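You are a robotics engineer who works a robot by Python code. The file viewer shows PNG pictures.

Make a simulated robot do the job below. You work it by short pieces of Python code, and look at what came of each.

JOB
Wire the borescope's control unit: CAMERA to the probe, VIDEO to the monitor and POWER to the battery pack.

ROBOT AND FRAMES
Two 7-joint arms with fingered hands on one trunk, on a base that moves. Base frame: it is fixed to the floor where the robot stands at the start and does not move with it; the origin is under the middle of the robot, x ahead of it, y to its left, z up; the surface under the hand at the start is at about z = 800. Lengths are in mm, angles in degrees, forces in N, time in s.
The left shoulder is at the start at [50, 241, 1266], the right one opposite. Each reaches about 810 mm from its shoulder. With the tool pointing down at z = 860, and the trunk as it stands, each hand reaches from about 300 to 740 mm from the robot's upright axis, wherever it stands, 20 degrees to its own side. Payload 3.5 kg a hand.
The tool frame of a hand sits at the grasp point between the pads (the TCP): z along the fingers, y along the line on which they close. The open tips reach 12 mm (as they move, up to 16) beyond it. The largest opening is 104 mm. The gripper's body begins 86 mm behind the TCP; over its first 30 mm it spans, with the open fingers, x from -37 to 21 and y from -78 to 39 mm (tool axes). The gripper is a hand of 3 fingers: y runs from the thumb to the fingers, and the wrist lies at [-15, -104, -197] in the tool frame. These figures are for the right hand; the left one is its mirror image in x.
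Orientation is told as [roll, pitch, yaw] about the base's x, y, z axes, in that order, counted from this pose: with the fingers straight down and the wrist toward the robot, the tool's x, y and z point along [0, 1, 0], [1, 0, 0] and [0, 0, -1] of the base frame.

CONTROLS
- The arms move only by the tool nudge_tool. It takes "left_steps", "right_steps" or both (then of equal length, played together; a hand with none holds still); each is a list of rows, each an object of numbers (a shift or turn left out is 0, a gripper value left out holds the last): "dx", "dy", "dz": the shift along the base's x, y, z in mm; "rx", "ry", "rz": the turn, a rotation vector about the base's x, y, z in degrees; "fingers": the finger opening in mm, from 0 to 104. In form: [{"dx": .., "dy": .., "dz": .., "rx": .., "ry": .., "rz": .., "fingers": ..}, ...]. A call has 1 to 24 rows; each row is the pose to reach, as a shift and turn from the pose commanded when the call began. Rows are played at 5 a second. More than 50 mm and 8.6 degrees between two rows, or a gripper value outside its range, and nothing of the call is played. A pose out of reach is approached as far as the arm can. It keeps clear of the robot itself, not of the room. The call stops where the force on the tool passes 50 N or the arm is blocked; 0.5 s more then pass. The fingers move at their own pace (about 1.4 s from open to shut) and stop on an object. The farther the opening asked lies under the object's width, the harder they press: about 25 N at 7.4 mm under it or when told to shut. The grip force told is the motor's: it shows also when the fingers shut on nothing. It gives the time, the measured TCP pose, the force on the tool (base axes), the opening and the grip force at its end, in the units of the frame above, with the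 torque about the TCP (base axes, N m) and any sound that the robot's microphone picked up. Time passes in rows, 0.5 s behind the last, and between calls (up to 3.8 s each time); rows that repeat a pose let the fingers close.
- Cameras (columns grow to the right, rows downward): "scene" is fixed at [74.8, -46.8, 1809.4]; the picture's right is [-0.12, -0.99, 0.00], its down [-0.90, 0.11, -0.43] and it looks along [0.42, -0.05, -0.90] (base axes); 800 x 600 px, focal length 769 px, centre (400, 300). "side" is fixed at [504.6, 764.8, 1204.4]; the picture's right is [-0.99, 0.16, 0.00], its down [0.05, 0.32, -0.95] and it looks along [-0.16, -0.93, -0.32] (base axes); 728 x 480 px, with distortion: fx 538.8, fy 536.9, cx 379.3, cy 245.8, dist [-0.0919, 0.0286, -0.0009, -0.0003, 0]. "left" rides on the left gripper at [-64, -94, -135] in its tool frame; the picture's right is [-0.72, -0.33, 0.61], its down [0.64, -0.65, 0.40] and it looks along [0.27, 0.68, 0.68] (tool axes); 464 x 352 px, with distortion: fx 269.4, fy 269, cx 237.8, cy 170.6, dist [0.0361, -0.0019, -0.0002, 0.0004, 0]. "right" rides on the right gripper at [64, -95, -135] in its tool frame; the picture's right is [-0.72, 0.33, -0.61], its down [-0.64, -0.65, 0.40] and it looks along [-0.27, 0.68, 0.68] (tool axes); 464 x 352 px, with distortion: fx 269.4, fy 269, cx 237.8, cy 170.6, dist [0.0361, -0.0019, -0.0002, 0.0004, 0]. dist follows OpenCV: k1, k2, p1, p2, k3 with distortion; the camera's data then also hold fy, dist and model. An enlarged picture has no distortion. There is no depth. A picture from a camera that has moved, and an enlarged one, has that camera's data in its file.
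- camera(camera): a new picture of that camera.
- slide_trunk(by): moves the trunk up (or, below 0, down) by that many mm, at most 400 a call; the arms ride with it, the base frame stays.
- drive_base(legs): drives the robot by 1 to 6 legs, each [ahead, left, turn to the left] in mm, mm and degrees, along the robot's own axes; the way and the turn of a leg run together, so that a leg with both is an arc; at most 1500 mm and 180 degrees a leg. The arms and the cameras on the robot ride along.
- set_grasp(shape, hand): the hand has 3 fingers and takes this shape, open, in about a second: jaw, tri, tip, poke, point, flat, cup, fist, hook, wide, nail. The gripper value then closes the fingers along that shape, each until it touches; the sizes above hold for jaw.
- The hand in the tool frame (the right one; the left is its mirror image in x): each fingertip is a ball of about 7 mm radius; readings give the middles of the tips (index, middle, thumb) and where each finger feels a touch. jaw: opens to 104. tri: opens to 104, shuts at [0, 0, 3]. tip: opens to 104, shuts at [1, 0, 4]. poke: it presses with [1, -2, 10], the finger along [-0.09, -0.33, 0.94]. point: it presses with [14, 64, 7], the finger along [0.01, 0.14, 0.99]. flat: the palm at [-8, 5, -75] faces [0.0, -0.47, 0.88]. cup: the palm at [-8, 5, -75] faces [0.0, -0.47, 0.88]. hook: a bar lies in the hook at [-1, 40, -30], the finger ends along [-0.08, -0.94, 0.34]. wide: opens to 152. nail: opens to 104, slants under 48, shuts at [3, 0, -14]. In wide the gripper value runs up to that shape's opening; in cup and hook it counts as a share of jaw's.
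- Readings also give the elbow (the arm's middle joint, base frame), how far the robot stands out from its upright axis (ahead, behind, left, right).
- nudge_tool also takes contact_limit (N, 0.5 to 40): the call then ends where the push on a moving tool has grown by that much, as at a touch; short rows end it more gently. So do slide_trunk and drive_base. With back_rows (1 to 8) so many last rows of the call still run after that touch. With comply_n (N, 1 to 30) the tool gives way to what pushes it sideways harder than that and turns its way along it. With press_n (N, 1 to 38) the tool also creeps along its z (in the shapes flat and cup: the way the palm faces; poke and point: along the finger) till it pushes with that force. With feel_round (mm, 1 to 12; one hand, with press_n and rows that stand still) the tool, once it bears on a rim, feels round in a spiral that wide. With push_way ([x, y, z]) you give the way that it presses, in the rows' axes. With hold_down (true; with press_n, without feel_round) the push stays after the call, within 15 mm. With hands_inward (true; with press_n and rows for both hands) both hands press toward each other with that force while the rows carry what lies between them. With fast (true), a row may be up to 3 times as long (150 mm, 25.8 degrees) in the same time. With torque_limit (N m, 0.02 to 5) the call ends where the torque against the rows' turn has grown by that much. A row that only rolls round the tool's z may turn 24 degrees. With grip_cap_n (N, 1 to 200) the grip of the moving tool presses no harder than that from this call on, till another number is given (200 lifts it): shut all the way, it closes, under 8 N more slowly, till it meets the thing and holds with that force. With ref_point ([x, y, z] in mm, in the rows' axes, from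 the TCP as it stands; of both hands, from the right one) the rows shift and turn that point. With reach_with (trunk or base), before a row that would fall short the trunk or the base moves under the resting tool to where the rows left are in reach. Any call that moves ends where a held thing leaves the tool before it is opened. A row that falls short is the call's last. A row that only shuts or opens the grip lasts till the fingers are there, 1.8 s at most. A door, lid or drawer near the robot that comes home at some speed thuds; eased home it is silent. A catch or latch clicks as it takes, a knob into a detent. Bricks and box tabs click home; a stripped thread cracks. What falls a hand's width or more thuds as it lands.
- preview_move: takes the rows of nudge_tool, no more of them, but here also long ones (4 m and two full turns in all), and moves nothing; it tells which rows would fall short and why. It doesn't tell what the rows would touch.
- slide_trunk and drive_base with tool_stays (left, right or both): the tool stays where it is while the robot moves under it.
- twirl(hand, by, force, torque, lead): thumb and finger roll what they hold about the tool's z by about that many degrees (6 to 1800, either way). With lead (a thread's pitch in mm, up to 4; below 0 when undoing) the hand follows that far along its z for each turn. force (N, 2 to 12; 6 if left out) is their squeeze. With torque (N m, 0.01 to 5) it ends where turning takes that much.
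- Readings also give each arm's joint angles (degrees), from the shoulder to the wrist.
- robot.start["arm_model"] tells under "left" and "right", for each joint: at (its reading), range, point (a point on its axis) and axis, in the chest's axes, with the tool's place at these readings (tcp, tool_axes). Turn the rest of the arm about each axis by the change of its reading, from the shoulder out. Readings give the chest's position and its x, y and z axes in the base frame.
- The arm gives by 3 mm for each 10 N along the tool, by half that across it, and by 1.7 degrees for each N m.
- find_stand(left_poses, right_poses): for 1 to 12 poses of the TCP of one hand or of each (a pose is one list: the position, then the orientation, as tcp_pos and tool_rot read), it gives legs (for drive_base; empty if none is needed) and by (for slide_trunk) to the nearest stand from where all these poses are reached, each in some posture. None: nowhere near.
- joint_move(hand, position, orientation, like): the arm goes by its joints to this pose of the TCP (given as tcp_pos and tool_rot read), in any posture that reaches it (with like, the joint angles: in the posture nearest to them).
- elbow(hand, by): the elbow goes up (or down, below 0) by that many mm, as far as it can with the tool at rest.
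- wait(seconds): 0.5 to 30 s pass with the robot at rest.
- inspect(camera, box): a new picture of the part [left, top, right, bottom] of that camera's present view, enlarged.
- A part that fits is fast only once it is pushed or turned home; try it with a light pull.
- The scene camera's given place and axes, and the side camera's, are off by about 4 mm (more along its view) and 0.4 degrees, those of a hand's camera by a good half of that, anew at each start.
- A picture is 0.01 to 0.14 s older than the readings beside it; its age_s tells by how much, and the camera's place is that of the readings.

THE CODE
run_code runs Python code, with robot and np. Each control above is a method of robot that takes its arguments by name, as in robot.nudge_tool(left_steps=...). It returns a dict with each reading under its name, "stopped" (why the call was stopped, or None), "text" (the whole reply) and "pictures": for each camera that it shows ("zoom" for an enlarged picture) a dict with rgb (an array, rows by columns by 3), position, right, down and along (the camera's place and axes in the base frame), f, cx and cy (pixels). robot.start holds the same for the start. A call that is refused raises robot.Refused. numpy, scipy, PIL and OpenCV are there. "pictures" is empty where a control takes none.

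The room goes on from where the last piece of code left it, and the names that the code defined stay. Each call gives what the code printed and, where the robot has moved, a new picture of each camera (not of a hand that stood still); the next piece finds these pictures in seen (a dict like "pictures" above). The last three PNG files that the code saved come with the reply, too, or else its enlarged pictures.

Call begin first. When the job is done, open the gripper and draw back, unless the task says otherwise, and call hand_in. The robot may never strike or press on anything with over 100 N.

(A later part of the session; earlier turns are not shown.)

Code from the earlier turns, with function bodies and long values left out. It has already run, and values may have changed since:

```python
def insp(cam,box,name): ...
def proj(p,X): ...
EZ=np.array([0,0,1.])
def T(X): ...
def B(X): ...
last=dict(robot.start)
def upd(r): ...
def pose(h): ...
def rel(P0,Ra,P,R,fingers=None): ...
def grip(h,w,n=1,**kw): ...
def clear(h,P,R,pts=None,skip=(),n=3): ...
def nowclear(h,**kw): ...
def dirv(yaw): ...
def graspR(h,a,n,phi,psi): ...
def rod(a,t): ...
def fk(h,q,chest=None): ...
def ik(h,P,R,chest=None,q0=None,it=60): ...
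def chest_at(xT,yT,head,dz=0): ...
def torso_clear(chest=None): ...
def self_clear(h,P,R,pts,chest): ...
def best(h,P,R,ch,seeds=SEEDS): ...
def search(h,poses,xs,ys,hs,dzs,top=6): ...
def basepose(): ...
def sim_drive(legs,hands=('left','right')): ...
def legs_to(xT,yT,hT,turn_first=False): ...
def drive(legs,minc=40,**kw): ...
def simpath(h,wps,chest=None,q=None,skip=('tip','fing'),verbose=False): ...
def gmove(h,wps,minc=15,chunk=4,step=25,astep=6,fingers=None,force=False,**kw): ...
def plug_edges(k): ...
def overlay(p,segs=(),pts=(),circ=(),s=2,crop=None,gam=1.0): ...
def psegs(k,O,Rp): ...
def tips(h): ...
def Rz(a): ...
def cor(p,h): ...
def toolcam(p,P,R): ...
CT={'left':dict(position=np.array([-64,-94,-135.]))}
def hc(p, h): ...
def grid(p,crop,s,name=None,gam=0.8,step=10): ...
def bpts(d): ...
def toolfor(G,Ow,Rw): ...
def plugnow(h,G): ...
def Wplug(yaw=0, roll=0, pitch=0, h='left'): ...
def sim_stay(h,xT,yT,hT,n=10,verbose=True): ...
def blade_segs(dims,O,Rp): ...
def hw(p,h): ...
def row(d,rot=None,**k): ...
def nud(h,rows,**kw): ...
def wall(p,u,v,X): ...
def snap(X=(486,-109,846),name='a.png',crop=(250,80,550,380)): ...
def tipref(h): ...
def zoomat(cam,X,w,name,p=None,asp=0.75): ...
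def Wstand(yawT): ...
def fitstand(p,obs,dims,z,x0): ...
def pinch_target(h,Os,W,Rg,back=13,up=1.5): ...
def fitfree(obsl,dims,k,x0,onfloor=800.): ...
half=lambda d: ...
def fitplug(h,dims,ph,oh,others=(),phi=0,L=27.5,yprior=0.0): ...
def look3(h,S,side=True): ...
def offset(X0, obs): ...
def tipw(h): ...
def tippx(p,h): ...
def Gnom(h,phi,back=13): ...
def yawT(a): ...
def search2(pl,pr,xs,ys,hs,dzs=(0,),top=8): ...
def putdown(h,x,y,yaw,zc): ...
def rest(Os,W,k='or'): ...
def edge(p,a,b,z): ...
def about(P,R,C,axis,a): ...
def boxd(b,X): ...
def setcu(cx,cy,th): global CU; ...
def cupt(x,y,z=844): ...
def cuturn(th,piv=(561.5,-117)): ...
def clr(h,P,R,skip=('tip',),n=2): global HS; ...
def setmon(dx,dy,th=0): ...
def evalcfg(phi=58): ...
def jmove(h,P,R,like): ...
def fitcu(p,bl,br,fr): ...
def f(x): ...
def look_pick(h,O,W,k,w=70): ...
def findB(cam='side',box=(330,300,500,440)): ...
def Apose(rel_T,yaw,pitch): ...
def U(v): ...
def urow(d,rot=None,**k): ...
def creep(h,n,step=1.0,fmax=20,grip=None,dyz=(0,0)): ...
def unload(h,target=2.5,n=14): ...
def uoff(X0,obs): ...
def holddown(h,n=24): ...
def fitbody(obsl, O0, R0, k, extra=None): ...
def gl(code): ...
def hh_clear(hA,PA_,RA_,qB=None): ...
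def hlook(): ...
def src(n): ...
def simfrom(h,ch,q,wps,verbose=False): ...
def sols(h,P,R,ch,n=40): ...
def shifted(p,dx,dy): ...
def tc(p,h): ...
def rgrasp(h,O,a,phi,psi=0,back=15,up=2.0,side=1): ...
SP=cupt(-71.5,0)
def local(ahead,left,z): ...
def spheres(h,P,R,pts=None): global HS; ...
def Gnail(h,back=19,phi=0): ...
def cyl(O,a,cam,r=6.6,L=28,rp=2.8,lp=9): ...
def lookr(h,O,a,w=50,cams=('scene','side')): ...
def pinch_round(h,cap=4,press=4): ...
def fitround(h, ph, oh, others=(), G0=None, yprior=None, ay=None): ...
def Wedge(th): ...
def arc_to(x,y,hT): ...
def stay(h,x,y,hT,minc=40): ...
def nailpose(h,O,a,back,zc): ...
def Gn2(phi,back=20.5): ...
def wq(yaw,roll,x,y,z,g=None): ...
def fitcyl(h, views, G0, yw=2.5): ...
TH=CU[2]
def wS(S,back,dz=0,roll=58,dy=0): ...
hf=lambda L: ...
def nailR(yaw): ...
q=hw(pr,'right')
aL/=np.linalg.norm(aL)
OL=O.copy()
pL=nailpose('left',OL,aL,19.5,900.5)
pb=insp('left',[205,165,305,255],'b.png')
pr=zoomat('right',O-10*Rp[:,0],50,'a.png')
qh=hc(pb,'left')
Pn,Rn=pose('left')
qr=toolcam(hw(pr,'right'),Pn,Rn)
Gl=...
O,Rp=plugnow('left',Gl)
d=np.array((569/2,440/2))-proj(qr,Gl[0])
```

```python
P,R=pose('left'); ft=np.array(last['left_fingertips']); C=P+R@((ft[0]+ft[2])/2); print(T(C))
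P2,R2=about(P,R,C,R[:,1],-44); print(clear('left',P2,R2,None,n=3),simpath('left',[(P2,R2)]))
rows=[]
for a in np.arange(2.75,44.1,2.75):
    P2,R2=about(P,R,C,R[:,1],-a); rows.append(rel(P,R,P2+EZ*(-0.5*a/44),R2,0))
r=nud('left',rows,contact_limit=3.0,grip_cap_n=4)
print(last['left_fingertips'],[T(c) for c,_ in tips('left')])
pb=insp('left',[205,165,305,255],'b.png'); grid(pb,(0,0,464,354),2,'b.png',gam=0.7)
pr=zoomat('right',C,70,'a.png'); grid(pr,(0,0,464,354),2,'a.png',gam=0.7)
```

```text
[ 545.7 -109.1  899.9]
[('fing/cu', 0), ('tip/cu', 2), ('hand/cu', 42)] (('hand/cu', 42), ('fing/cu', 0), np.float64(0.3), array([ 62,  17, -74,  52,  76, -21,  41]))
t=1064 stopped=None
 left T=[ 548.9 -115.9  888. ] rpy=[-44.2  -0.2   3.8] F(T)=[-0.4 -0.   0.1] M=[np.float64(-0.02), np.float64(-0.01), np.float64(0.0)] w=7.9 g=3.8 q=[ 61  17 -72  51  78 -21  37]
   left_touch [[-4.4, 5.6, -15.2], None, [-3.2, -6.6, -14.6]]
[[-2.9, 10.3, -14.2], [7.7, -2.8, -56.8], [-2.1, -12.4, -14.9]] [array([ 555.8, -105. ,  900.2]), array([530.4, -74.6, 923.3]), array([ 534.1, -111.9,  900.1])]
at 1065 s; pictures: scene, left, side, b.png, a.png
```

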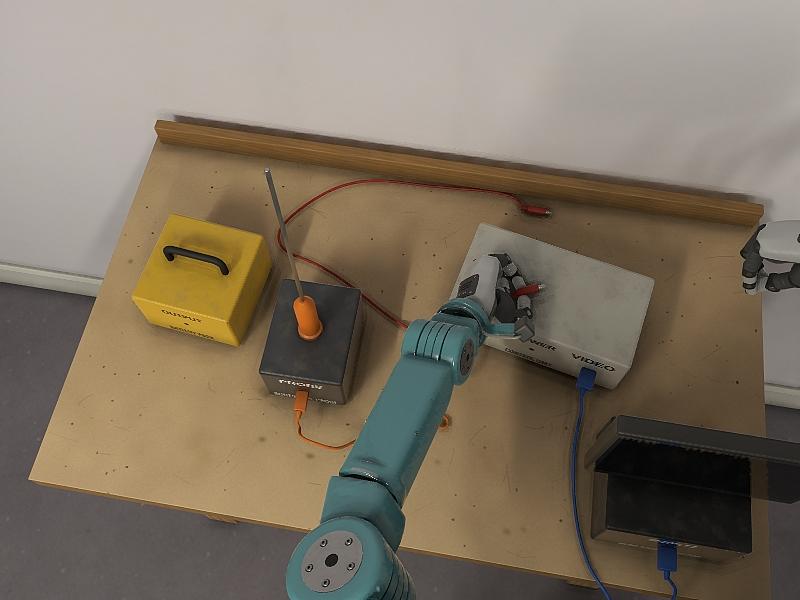

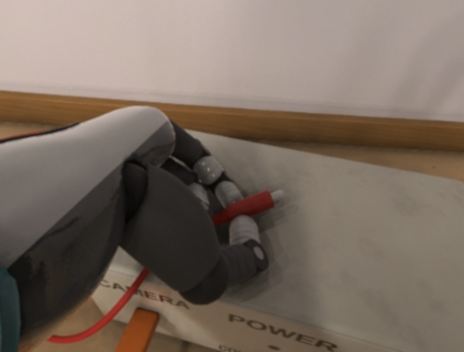

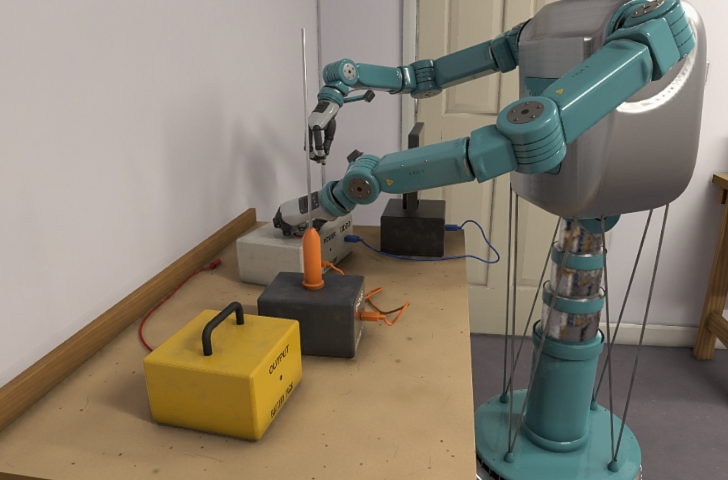

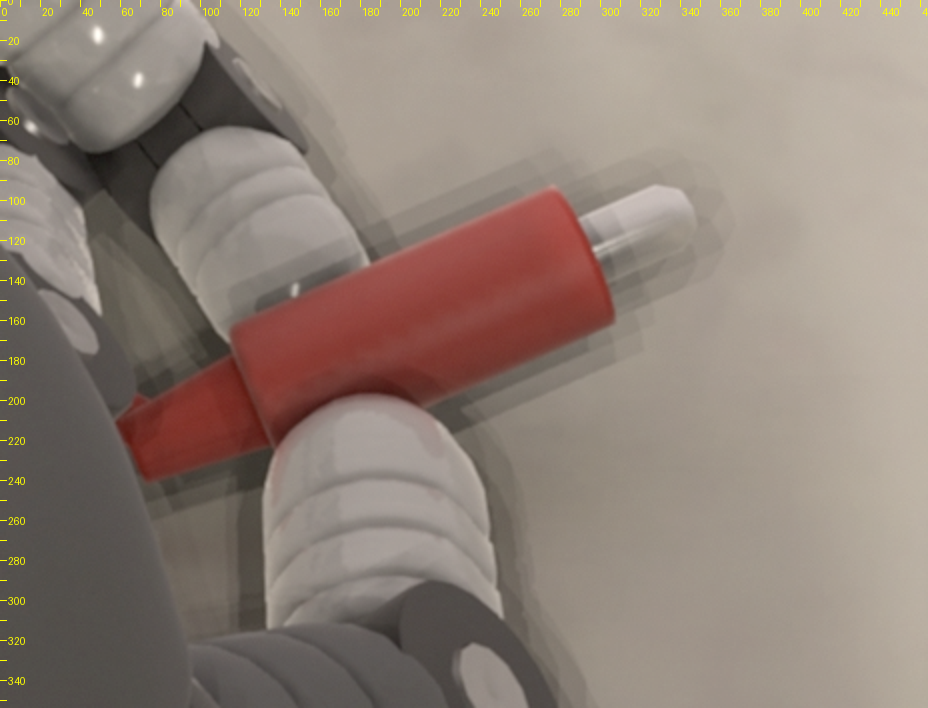

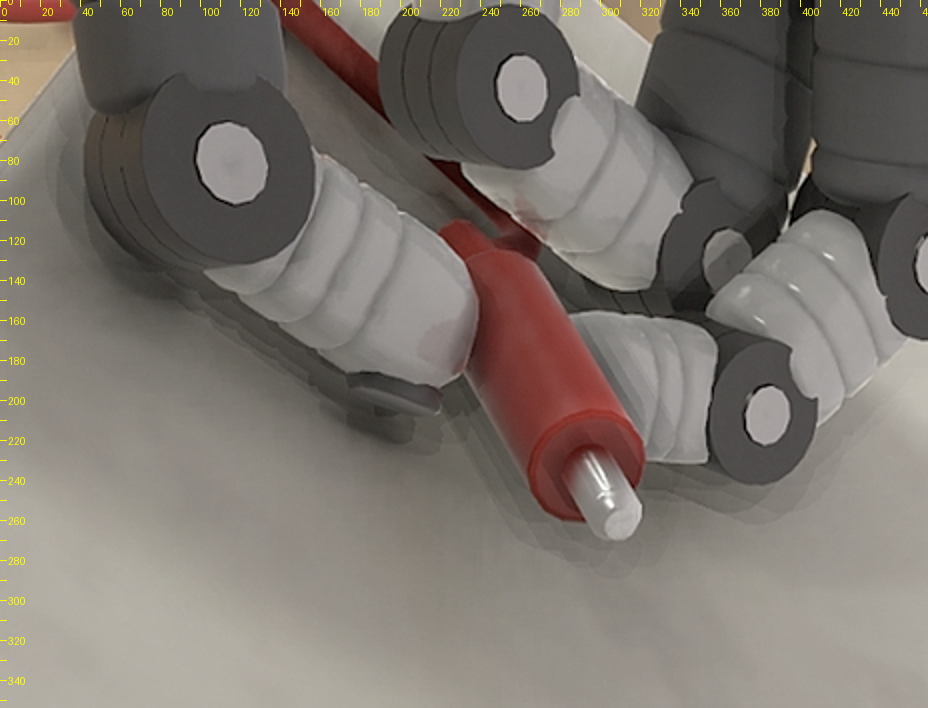

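```python
r=grip('left',0,4,grip_cap_n=7)
r=nud('left',[row([0,0,d],fingers=0) for d in (3,7,12,12)])
r=upd(robot.wait(seconds=0.5)); print(last['left_fingertips'])
pb=insp('left',[205,165,305,255],'b.png'); grid(pb,(0,0,464,354),2,'b.png',gam=0.7)
pr=zoomat('right',C+15*EZ+B([3,-10,0]),56,'a.png'); grid(pr,(0,0,464,354),2,'a.png',gam=0.7)
pa=zoomat('scene',C+15*EZ+B([3,-10,0]),44,'c.png'); grid(pa,(0,0,800,600),1,'c.png',gam=0.7,step=50)
```

```text
t=1069 stopped=None
 left T=[ 550.8 -115.1  899.1] rpy=[-44.2  -0.2   3.8] F(T)=[0.6 0.2 0.6] M=[np.float64(-0.02), np.float64(-0.01), np.float64(0.03)] w=7.0 g=7.0 q=[ 62  18 -72  54  75 -22  42]
   left_touch [[-4.7, 4.5, -14.9], None, [-3.1, -6.1, -16.5]]
[[-3.9, 10.4, -14.6], [7.9, -2.2, -59.1], [-2.9, -11.9, -15.1]]
at 1069 s; pictures: scene, left, side, b.png, a.png, c.png
```

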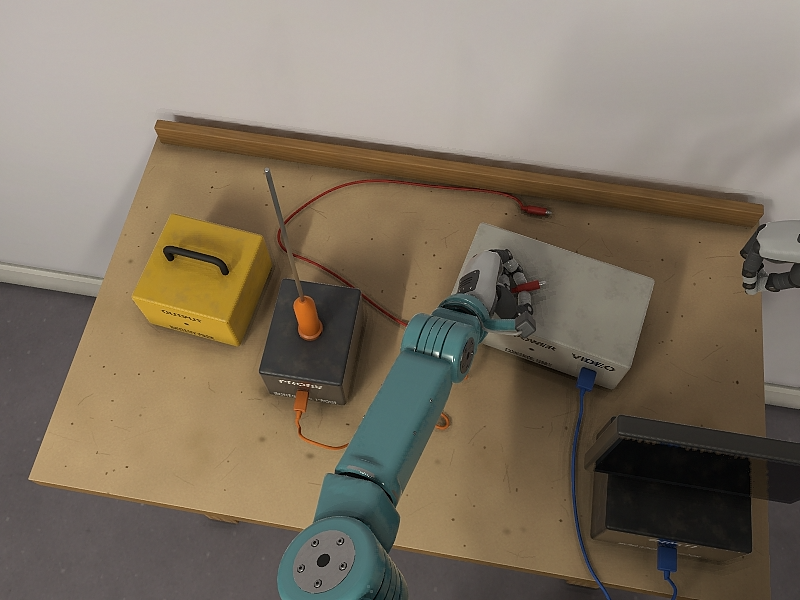

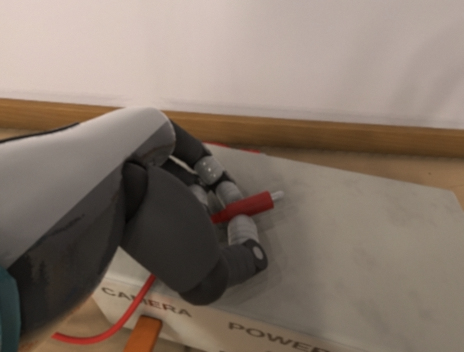

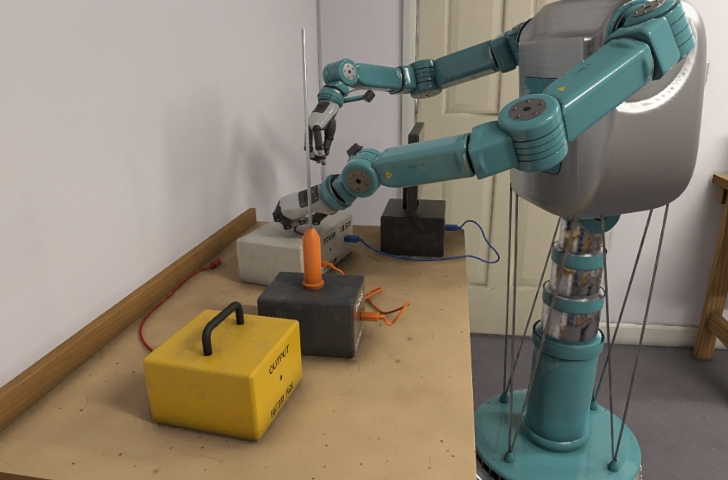

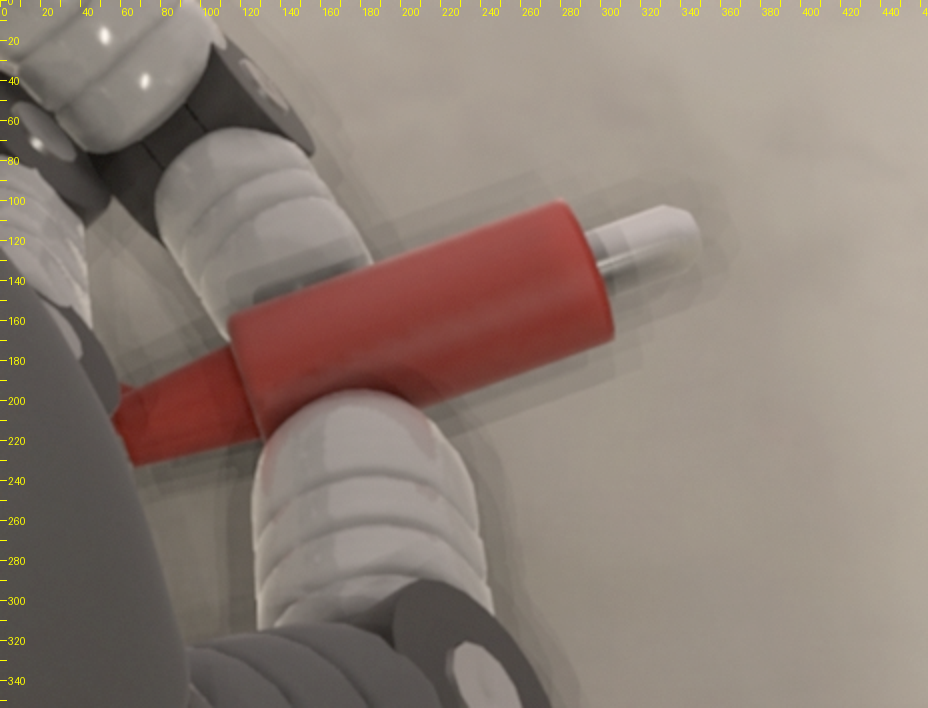

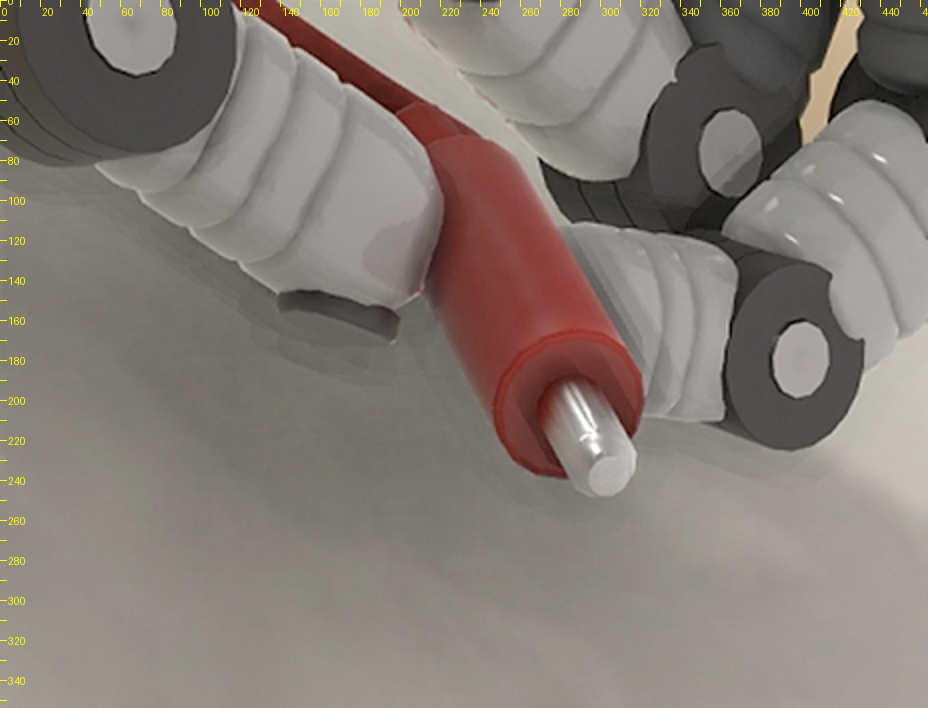

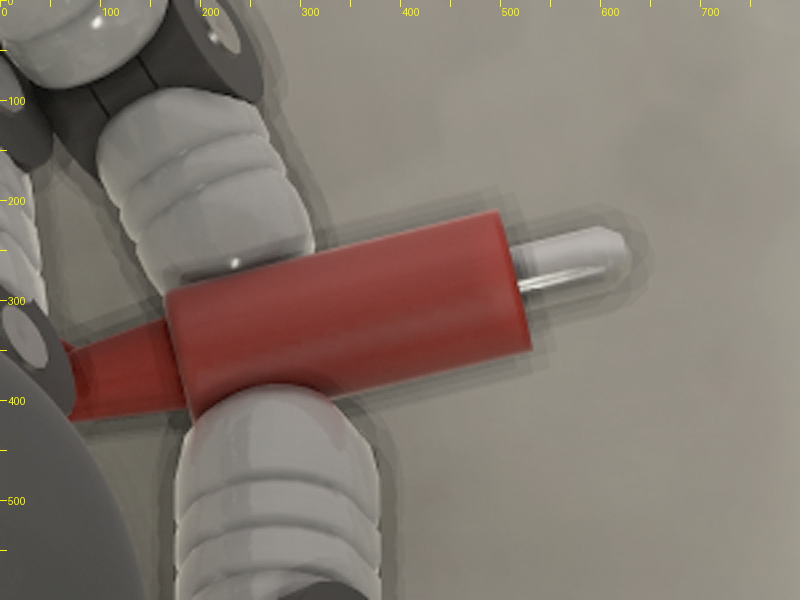

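```python
qh=hc(pb,'left'); Pn,Rn=pose('left'); qr=toolcam(hw(pr,'right'),Pn,Rn); qs=toolcam(pa,Pn,Rn)
G=fitcyl('left',[(qh,dict(sil=hf([(558,200),(375,263),(240,312),(610,339),(425,403)]),rim=hf([(585,228),(600,265),(611,305)]),back=hf([(243,382),(230,335)]))),
  (qr,dict(sil=hf([(500,440),(428,305),(635,365),(522,165)]),rim=hf([(580,332),(497,400),(643,395),(540,475),(530,345)]),back=hf([(475,137)]),pts={0:(569/2,404/2),9:(611/2,472/2)})),
  (qs,dict(sil=[(497,211),(315,255),(170,291),(531,350),(335,398)],rim=[(516,280)],back=[(180,355)],pts={0:(514,281)}))],Gn2(25),yw=1.5)
O,Rp=plugnow('left',G); print(T(O),T(Rp[:,0])*100)
overlay(qh,cyl(G[0],G[1][:,0],qh),gam=0.7).save('b.png')
d=np.array((569/2,404/2))-proj(qr,G[0]); overlay(shifted(qr,*d),cyl(G[0],G[1][:,0],qr),gam=0.7).save('a.png')
for roll in (58,52,46):
    for bk in (25,1): print(roll,bk,clear('left',*wS(SP,bk,roll=roll),None,skip=('tip',),n=4))
```

```text
O [-22.9  -1.3  -4.4] a [-86.6  -4.2  49.8] phi 29.9 back 22.1 outward -0.6 shifts [-0.7 -1.7 -0.1  3.3] res mm 0.45
[ 554.3 -128.1  918.3] [ 29.8 -92.2  24.6]
58 25 [('fing/table', 20), ('fing/orcam', 23), ('wrist/screen', 24), ('fing/cu', 39)]
58 1 [('fing/orcam', 13), ('fing/cu', 15), ('fing/table', 20), ('wrist/screen', 22)]
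52 25 [('fing/table', 17), ('fing/orcam', 21), ('fing/cu', 39), ('fing/blv', 41)]
52 1 [('fing/orcam', 10), ('fing/cu', 15), ('fing/table', 17), ('hand/orcam', 36)]
46 25 [('fing/table', 15), ('fing/orcam', 21), ('fing/cu', 39), ('fing/blv', 43)]
46 1 [('fing/orcam', 8), ('fing/table', 15), ('fing/cu', 15), ('hand/orcam', 30)]
at 1069 s; pictures: b.png, a.png
```

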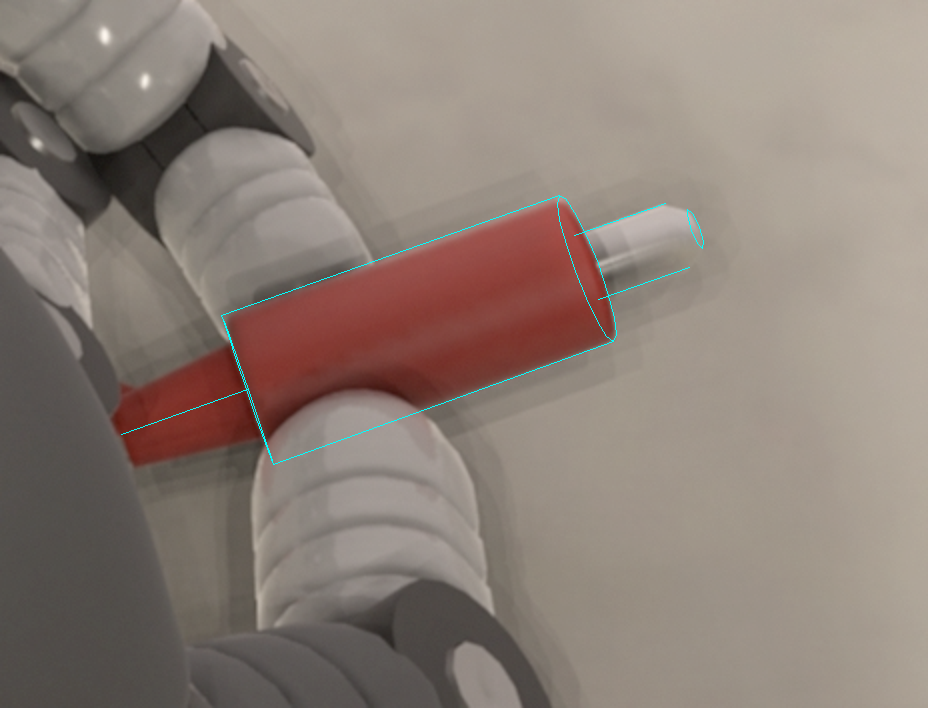

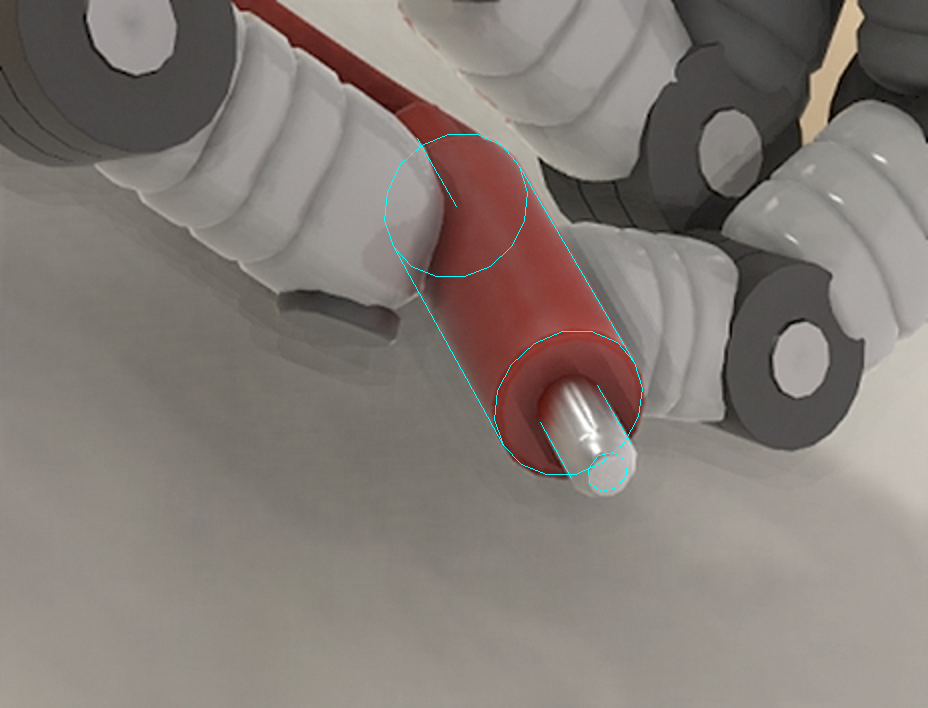

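```python
for cap in (11,15,20,8):
    r=grip('left',0,3,grip_cap_n=cap); print(cap,r['stopped'],r['left_width'],r['left_gripper_force'],r['left_fingertips'],r.get('left_touch'))
    if r['stopped']: break
    if cap in (20,8):
        pb=insp('left',[205,165,305,255],'b.png'); qh=hc(pb,'left'); overlay(qh,cyl(G[0],G[1][:,0],qh),gam=0.7).save('a.png' if cap==20 else 'b.png')
```

```text
11 None 7.0 11.0 [[-2.7, 9.1, -14.2], [7.9, -2.2, -59.1], [-2.8, -11.9, -16.1]] [[-3.6, 4.9, -14.8], None, [-3.0, -6.3, -15.8]]
15 None 6.6 14.7 [[-4.4, 8.9, -14.3], [7.9, -2.2, -59.1], [-2.8, -11.9, -16.1]] [[-4.1, 4.7, -14.7], None, [-2.9, -6.7, -16.1]]
20 None 5.3 9.4 [[-3.1, 9.6, -13.7], [7.9, -2.2, -59.1], [-1.7, -10.7, -15.7]] [[-4.4, 5.7, -15.2], None, [-3.3, -6.2, -15.7]]
8 None 6.7 3.3 [[-2.2, 10.3, -13.2], [8.6, -3.1, -56.3], [-1.9, -13.3, -14.7]] [[-3.7, 4.7, -15.2], None, [-2.8, -7.4, -16.2]]
at 1073 s; pictures: scene, side, a.png, b.png
```

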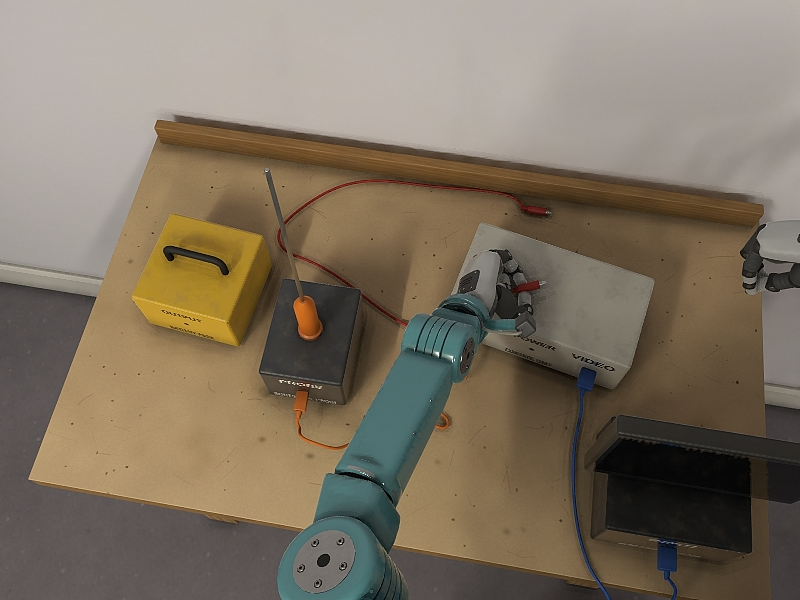

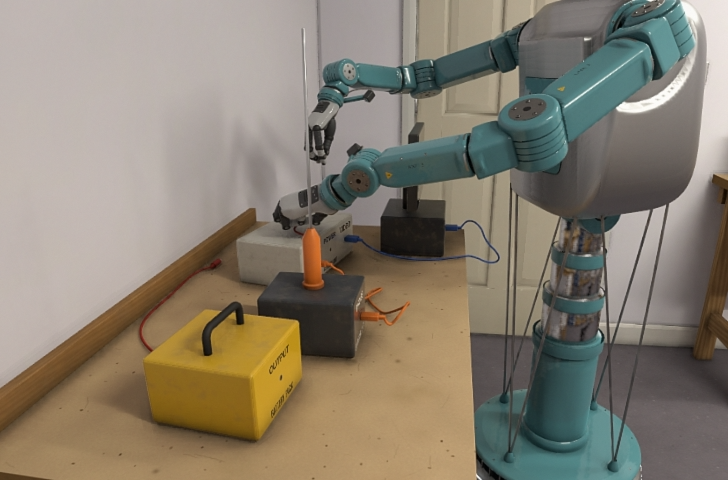

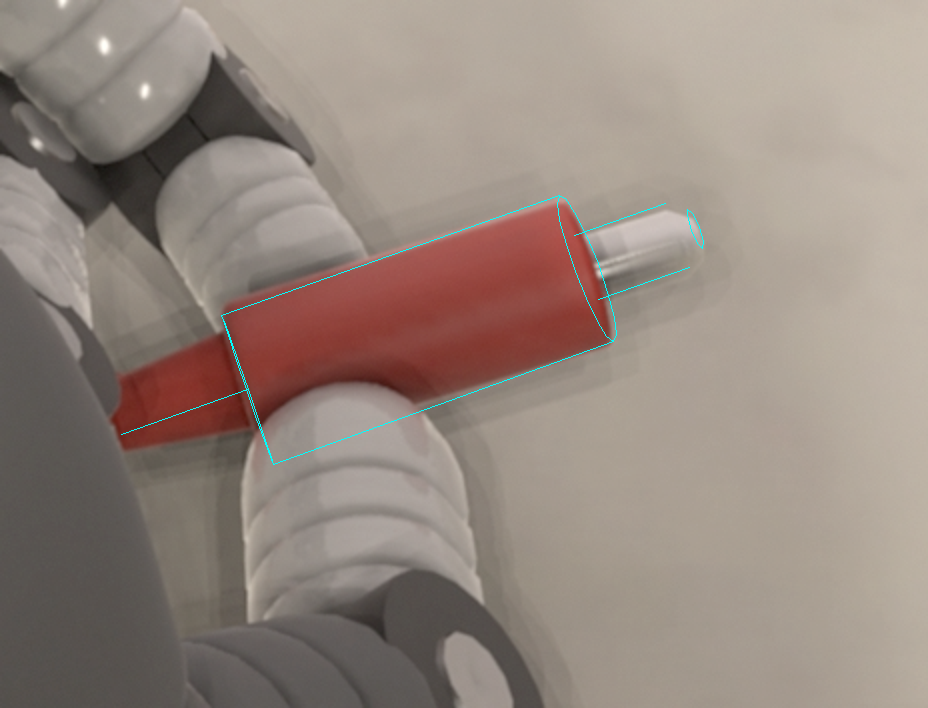

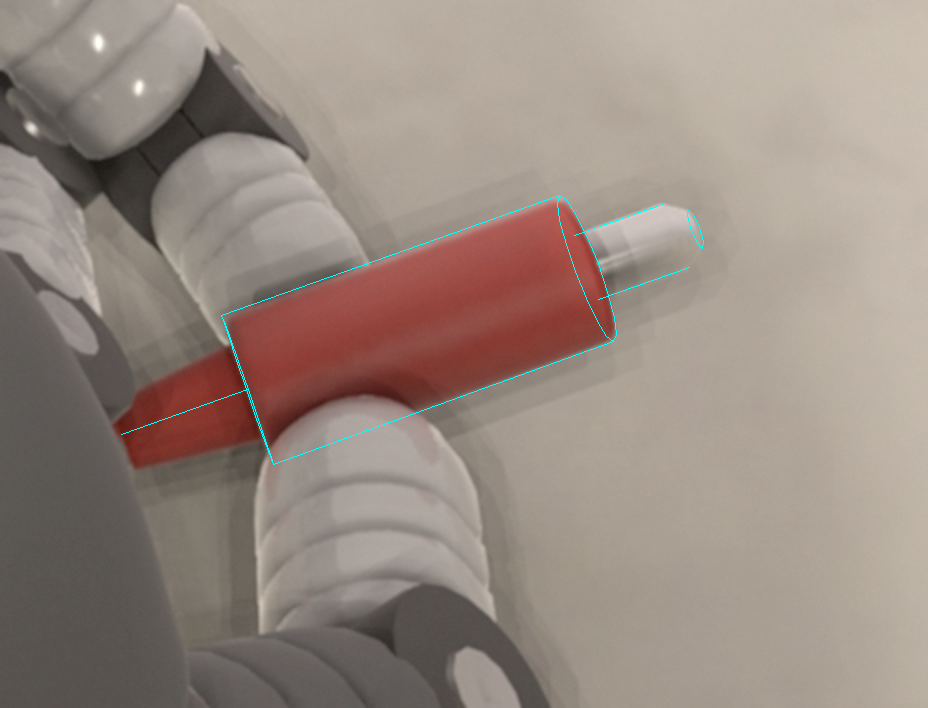

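```python
for cap in (8,8,12):
    r=grip('left',0,4,grip_cap_n=cap); print(cap,r['stopped'],r['left_width'],r['left_gripper_force'],r['left_fingertips'],r.get('left_touch'))
print(r['text'])
```

```text
8 None 6.7 3.8 [[-2.2, 10.3, -13.2], [8.6, -3.1, -56.3], [-1.9, -13.3, -14.7]] [[-4.3, 5.5, -15.2], None, [-3.5, -6.5, -15.7]]
8 None 6.7 3.5 [[-2.2, 10.3, -13.2], [7.7, -3.7, -54.8], [-1.9, -13.3, -14.7]] [[-4.7, 5.2, -14.7], None, [-3.0, -7.2, -16.3]]
12 None 6.8 5.5 [[-3.6, 8.8, -14.4], [8.2, -2.7, -56.9], [-2.2, -12.7, -15.1]] [[-4.3, 5.2, -15.2], None, [-2.8, -7.5, -16.1]]
t: 1075.5
left_tcp_pos: [495.0, -267.8, 899.1]
left_tool_rot: [-44.2, -0.2, 3.8]
left_wrist_force: [-0.7, 0.6, 0.1]
left_mean force: [-0.14, 0.13, -0.16]
left_moment: [0.01, 0.0, 0.01]
left_width: 6.8
left_gripper_force: 5.5
left_shape: nail
left_fingertips: [[-3.6, 8.8, -14.4], [8.2, -2.7, -56.9], [-2.2, -12.7, -15.1]]
left_touch: [[-4.3, 5.2, -15.2], -, [-2.8, -7.5, -16.1]]
left_joint angles: [62.0, 18.5, -72.3, 54.0, 75.0, -22.2, 41.4]
left_elbow: [138.4, -4.9, 1106.1]
right_tcp_pos: [428.6, -524.0, 985.5]
right_tool_rot: [0.2, 0.0, 48.3]
right_wrist_force: [0.5, -0.1, 0.8]
right_mean force: [0.1, -0.1, 0.0]
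right_moment: [0.0, 0.0, -0.01]
right_width: 0.2
right_gripper_force: 19.7
right_shape: jaw
right_fingertips: [[9.0, 3.0, 3.0], [-11.9, -0.7, 2.4], [-0.2, -1.2, -0.2]]
right_joint angles: [68.1, 43.9, -61.9, 81.8, 80.0, -59.8, -16.7]
right_elbow: [122.2, -746.9, 1166.0]
left joints allow a turn about the tool's z of: [0.0, -70.0]
trunk travel left (down, up): [-356.0, 398.0]
robot x, y, heading: [-154.1, -324.0, 1.8]
stands out: [703.0, 240.0, 384.0, 506.0]
chest position: [-122.6, -321.6, 1262.1]
chest axes: [[0.9958, 0.0285, -0.0872], [-0.0286, 0.9996, 0.0], [0.0872, 0.0025, 0.9962]]
at 1076 s; pictures: scene, side
```

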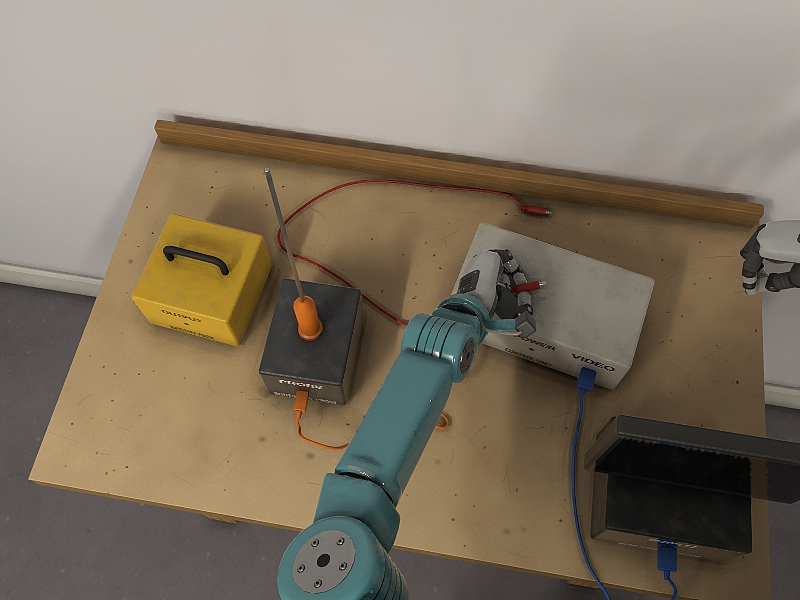

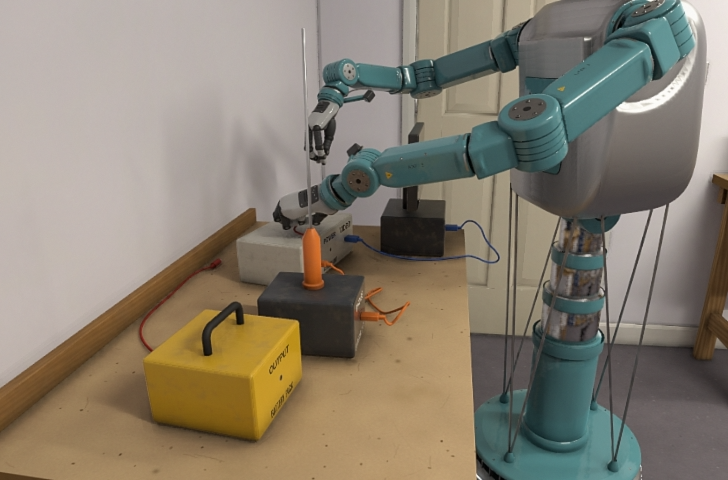

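```python
for cap in (18,25,33):
    r=grip('left',0,4,grip_cap_n=cap); print(cap,r['stopped'],r['left_width'],r['left_gripper_force'],r['left_fingertips'],r.get('left_touch'))
    if r['stopped']: break
pb=insp('left',[205,165,305,255],'b.png'); qh=hc(pb,'left'); overlay(qh,cyl(G[0],G[1][:,0],qh),gam=0.7).save('b.png')
```

```text
18 None 6.8 8.2 [[-3.6, 8.8, -14.4], [8.2, -2.1, -58.5], [-3.1, -12.0, -15.8]] [[-4.0, 5.3, -15.1], None, [-3.1, -6.7, -17.2]]
25 None 6.4 11.7 [[-2.9, 8.7, -13.9], [8.2, -2.1, -58.5], [-3.3, -10.8, -16.0]] [[-3.1, 5.0, -15.3], None, [-4.1, -6.0, -17.1]]
33 None 6.4 11.1 [[-2.9, 8.7, -13.9], [8.2, -2.1, -58.5], [-3.3, -10.8, -16.0]] [[-3.5, 5.2, -14.7], None, [-3.9, -6.0, -18.0]]
at 1078 s; pictures: scene, side, b.png
```

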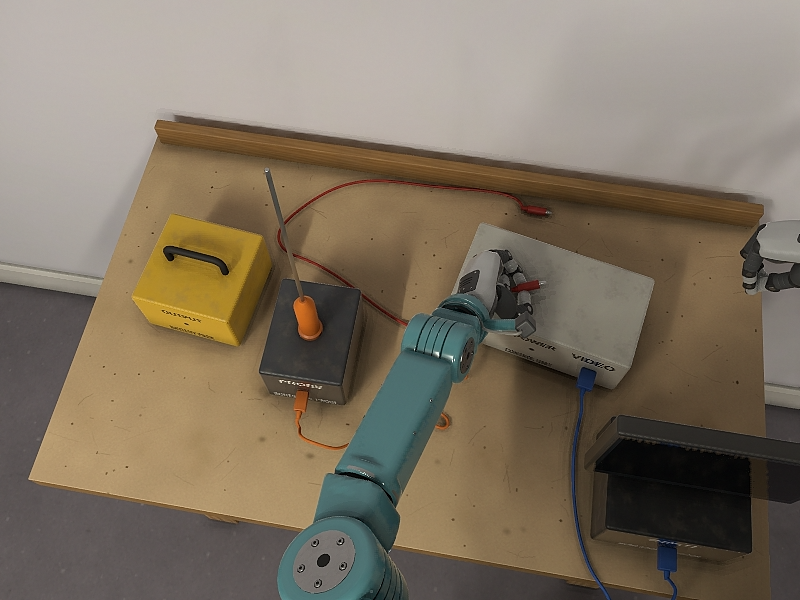

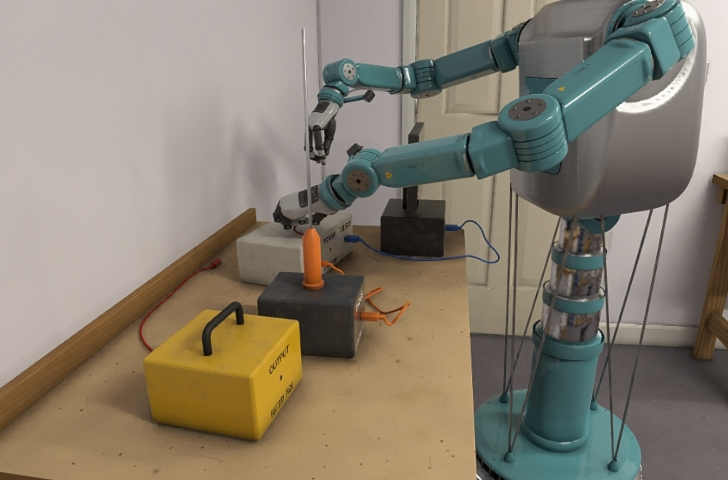

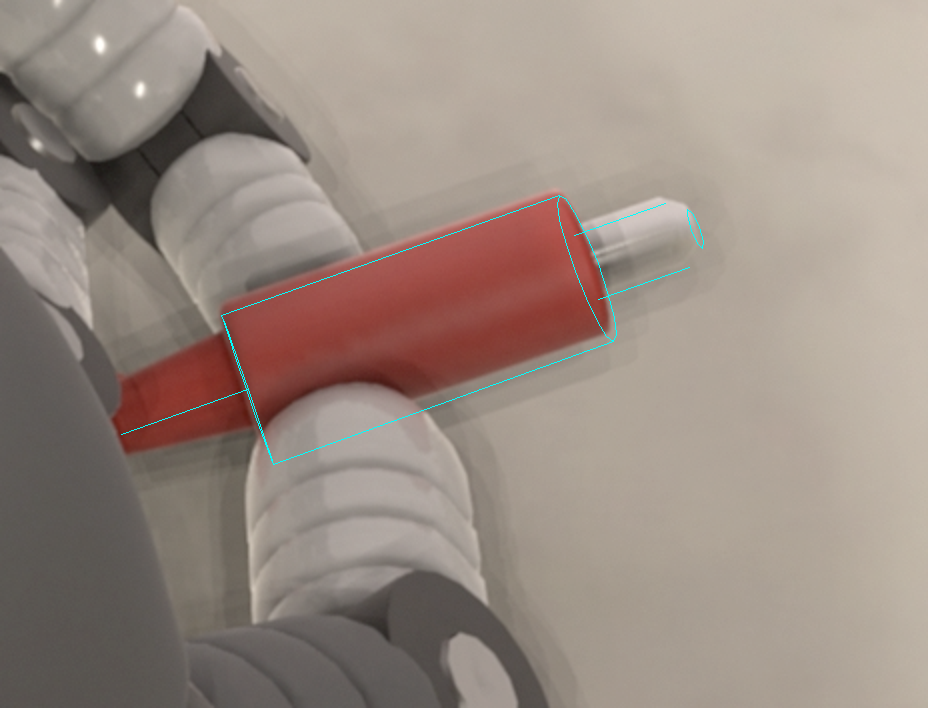

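```python
r=grip('left',0,3,grip_cap_n=14)
RL=52
r=gmove('left',[wq(-45,65,525,-122,928),wS(SP,5,82,roll=RL),wS(SP,24,70,roll=RL)],minc=25,fingers=0,astep=4,step=15)
print(last['left_fingertips'],last.get('left_touch'))
pb=insp('left',[205,165,305,255],'b.png'); qh=hc(pb,'left'); overlay(qh,cyl(G[0],G[1][:,0],qh),gam=0.7).save('b.png')
print(simpath('left',[wS(SP,26,5,roll=RL),wS(SP,18,0,roll=RL)]))
```

```text
sim (('wrist/screen', 45), ('fing/cu', 13), np.float64(0.5), array([ 60,  24, -71,  88,  45, -74, 140]))
t=1086 stopped=None
 left T=[ 444.  -135.9  901. ] rpy=[-28.   37.9  64.2] F(T)=[-0.5 -0.4 -0.7] M=[np.float64(0.0), np.float64(-0.02), np.float64(-0.01)] w=6.1 g=6.6 q=[ 60  24 -71  88  45 -74 140]
 clear [('fing/cu', 41), ('wrist/screen', 44), ('tip/cu', 45)] elbow [ 115.7   60.7 1105.2]
[[-3.3, 9.2, -14.5], [8.2, -2.1, -58.5], [-1.8, -12.4, -15.1]] [[-3.8, 4.4, -15.0], None, [-3.1, -6.9, -15.9]]
(('wrist/screen', 41), ('fing/orcam', 17), np.float64(0.3), array([ 56,  20, -74,  76,  41, -64, 137]))
at 1086 s; pictures: scene, left, side, b.png
```

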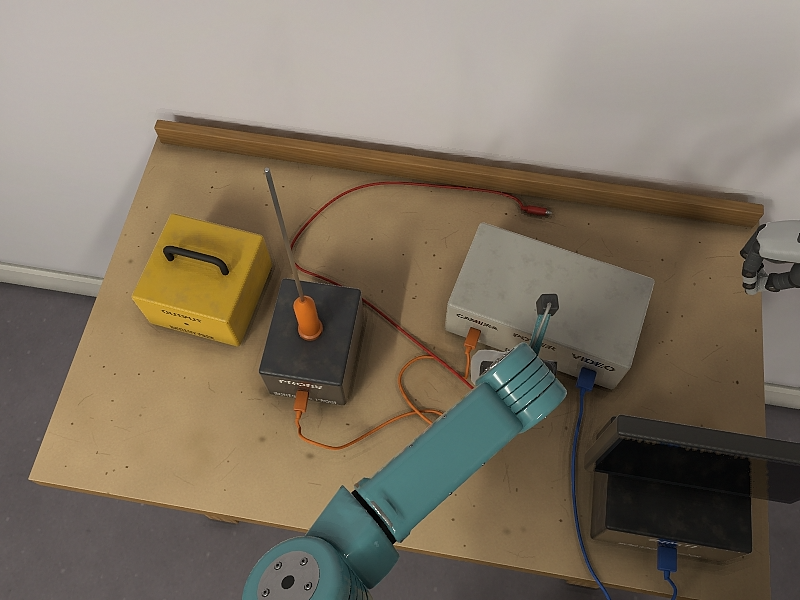

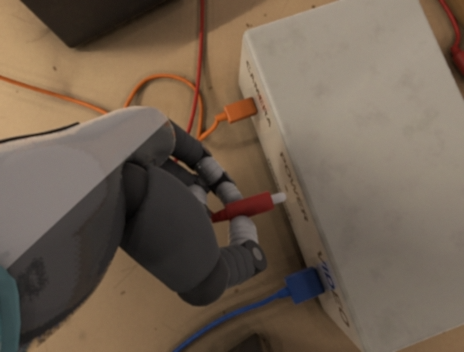

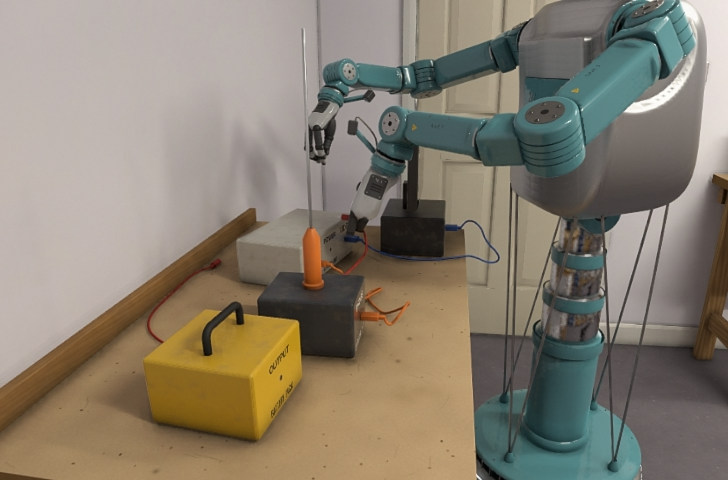

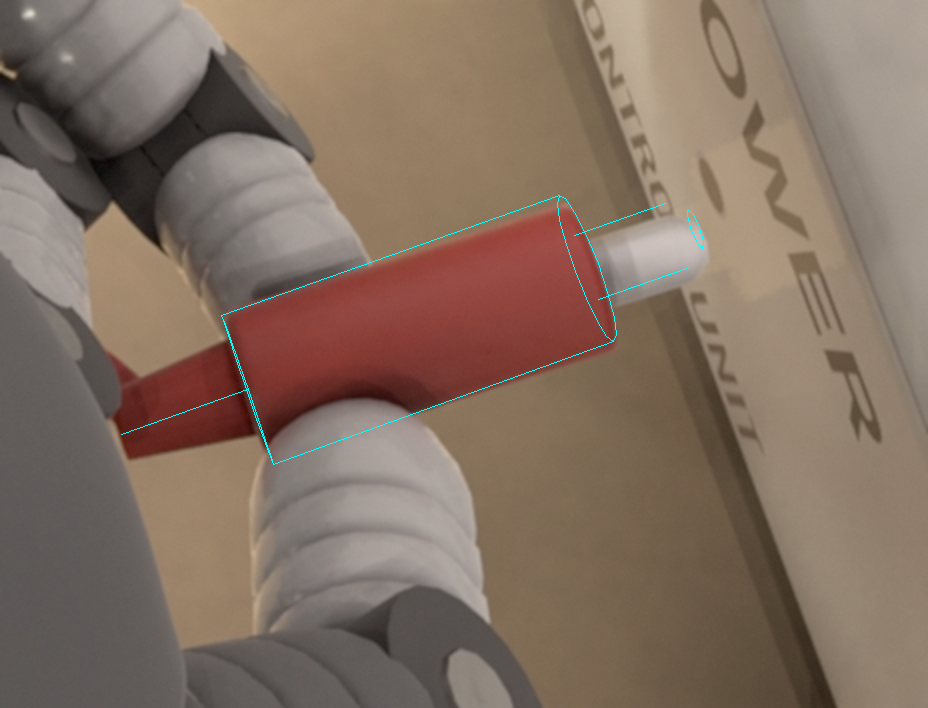

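```python
r=gmove('left',[wS(SP,26,8,roll=RL),wS(SP,20,0,roll=RL)],minc=25,fingers=0,astep=4,step=12,contact_limit=4)
def camat(h,P,R):
    q=dict(CT[h]); q['position']=P+R@CT[h]['position']
    for k in('right','down','along'): q[k]=R@CT[h][k]
    return q
Pi,Ri=wS(SP,1,roll=RL)
def hh2(hA,PA,RA,hB,PB,RB_):
    qa,_=ik(hA,PA,RA,None,None,60); qb,_=ik(hB,PB,RB_,None,None,60)
    C1,r1,n1=spheres(hA,PA,RA,fk(hA,qa)[2]); C2,r2,n2=spheres(hB,PB,RB_,fk(hB,qb)[2])
    D=np.linalg.norm(C1[:,None]-C2[None],axis=2)-r1[:,None]-r2[None]; i,j=np.unravel_index(D.argmin(),D.shape); return n1[i],n2[j],round(D[i,j])
for x,y in ((-40,-100),(-20,-95),(0,-95)):
  for yw in (75,60,45):
    Ph,Rh=B(cupt(x,y,901)),yawT(yw); cq=camat('right',Ph,Rh); dd=Rz(-TH)@(T(cq['position'])-SP)
    print((x,y,yw),proj(cq,B(SP)).round(),dd.round(),hh2('right',Ph,Rh,'left',Pi,Ri),simpath('right',[(Ph+30*EZ,Rh),(Ph+12*EZ,Rh)]))
```

```text
sim (('wrist/screen', 42), ('fing/table', 17), np.float64(0.3), array([ 56,  21, -74,  77,  41, -64, 137]))
t=1090 stopped=None
 left T=[ 453.1 -135.8  830.5] rpy=[-28.   37.8  64.7] F(T)=[-0.6  0.3 -1. ] M=[np.float64(-0.03), np.float64(0.02), np.float64(-0.04)] w=6.1 g=6.1 q=[ 56  20 -74  76  41 -64 137]
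 clear [('fing/orcam', 17), ('fing/table', 17), ('tip/table', 30)] elbow [ 110.8   35.3 1080.8]
(-40, -100, 75) [203. 139.] [ -37. -192.  192.] ('fing', 'cam', 60) (('fore/screen', 35), ('tip/cu', 13), np.float64(0.4), array([ 65,  24, -69,  74,  71, -53, -15]))
(-40, -100, 60) [178. 130.] [ -59. -171.  192.] ('fing', 'cam', 63) (('fore/screen', 25), ('tip/cu', 13), np.float64(0.4), array([ 64,  25, -71,  81,  55, -54,  11]))
(-40, -100, 45) [150. 126.] [ -74. -145.  192.] ('fing', 'cam', 68) (('fore/screen', 12), ('tip/cu', 13), np.float64(0.5), array([ 63,  24, -71,  85,  41, -60,  34]))
(-20, -95, 75) [185. 129.] [ -17. -187.  192.] ('fing', 'cam', 67) (('fore/screen', 39), ('tip/cu', 13), np.float64(0.5), array([ 66,  22, -68,  67,  74, -53, -20]))
(-20, -95, 60) [157. 123.] [ -39. -166.  192.] ('fing', 'cam', 72) (('fore/screen', 31), ('tip/cu', 13), np.float64(0.4), array([ 65,  24, -70,  75,  59, -53,   6]))
(-20, -95, 45) [126. 124.] [ -54. -140.  192.] ('fing', 'cam', 79) (('fore/screen', 19), ('tip/cu', 13), np.float64(0.5), array([ 64,  23, -71,  80,  44, -57,  30]))
(0, -95, 75) [168. 115.] [   3. -187.  192.] ('fing', 'cam', 82) (('fore/screen', 43), ('tip/cu', 13), np.float64(0.5), array([ 68,  20, -67,  60,  77, -54, -26]))
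(0, -95, 60) [135. 111.] [ -19. -166.  192.] ('fing', 'cam', 87) (('fore/screen', 37), ('tip/cu', 13), np.float64(0.4), array([ 67,  22, -69,  69,  62, -52,   1]))
(0, -95, 45) [ 99. 116.] [ -34. -140.  192.] ('cam', 'wrist', 92) (('fore/screen', 26), ('tip/cu', 13), np.float64(0.4), array([ 66,  22, -70,  74,  47, -55,  26]))
at 1090 s; pictures: scene, left, side
```

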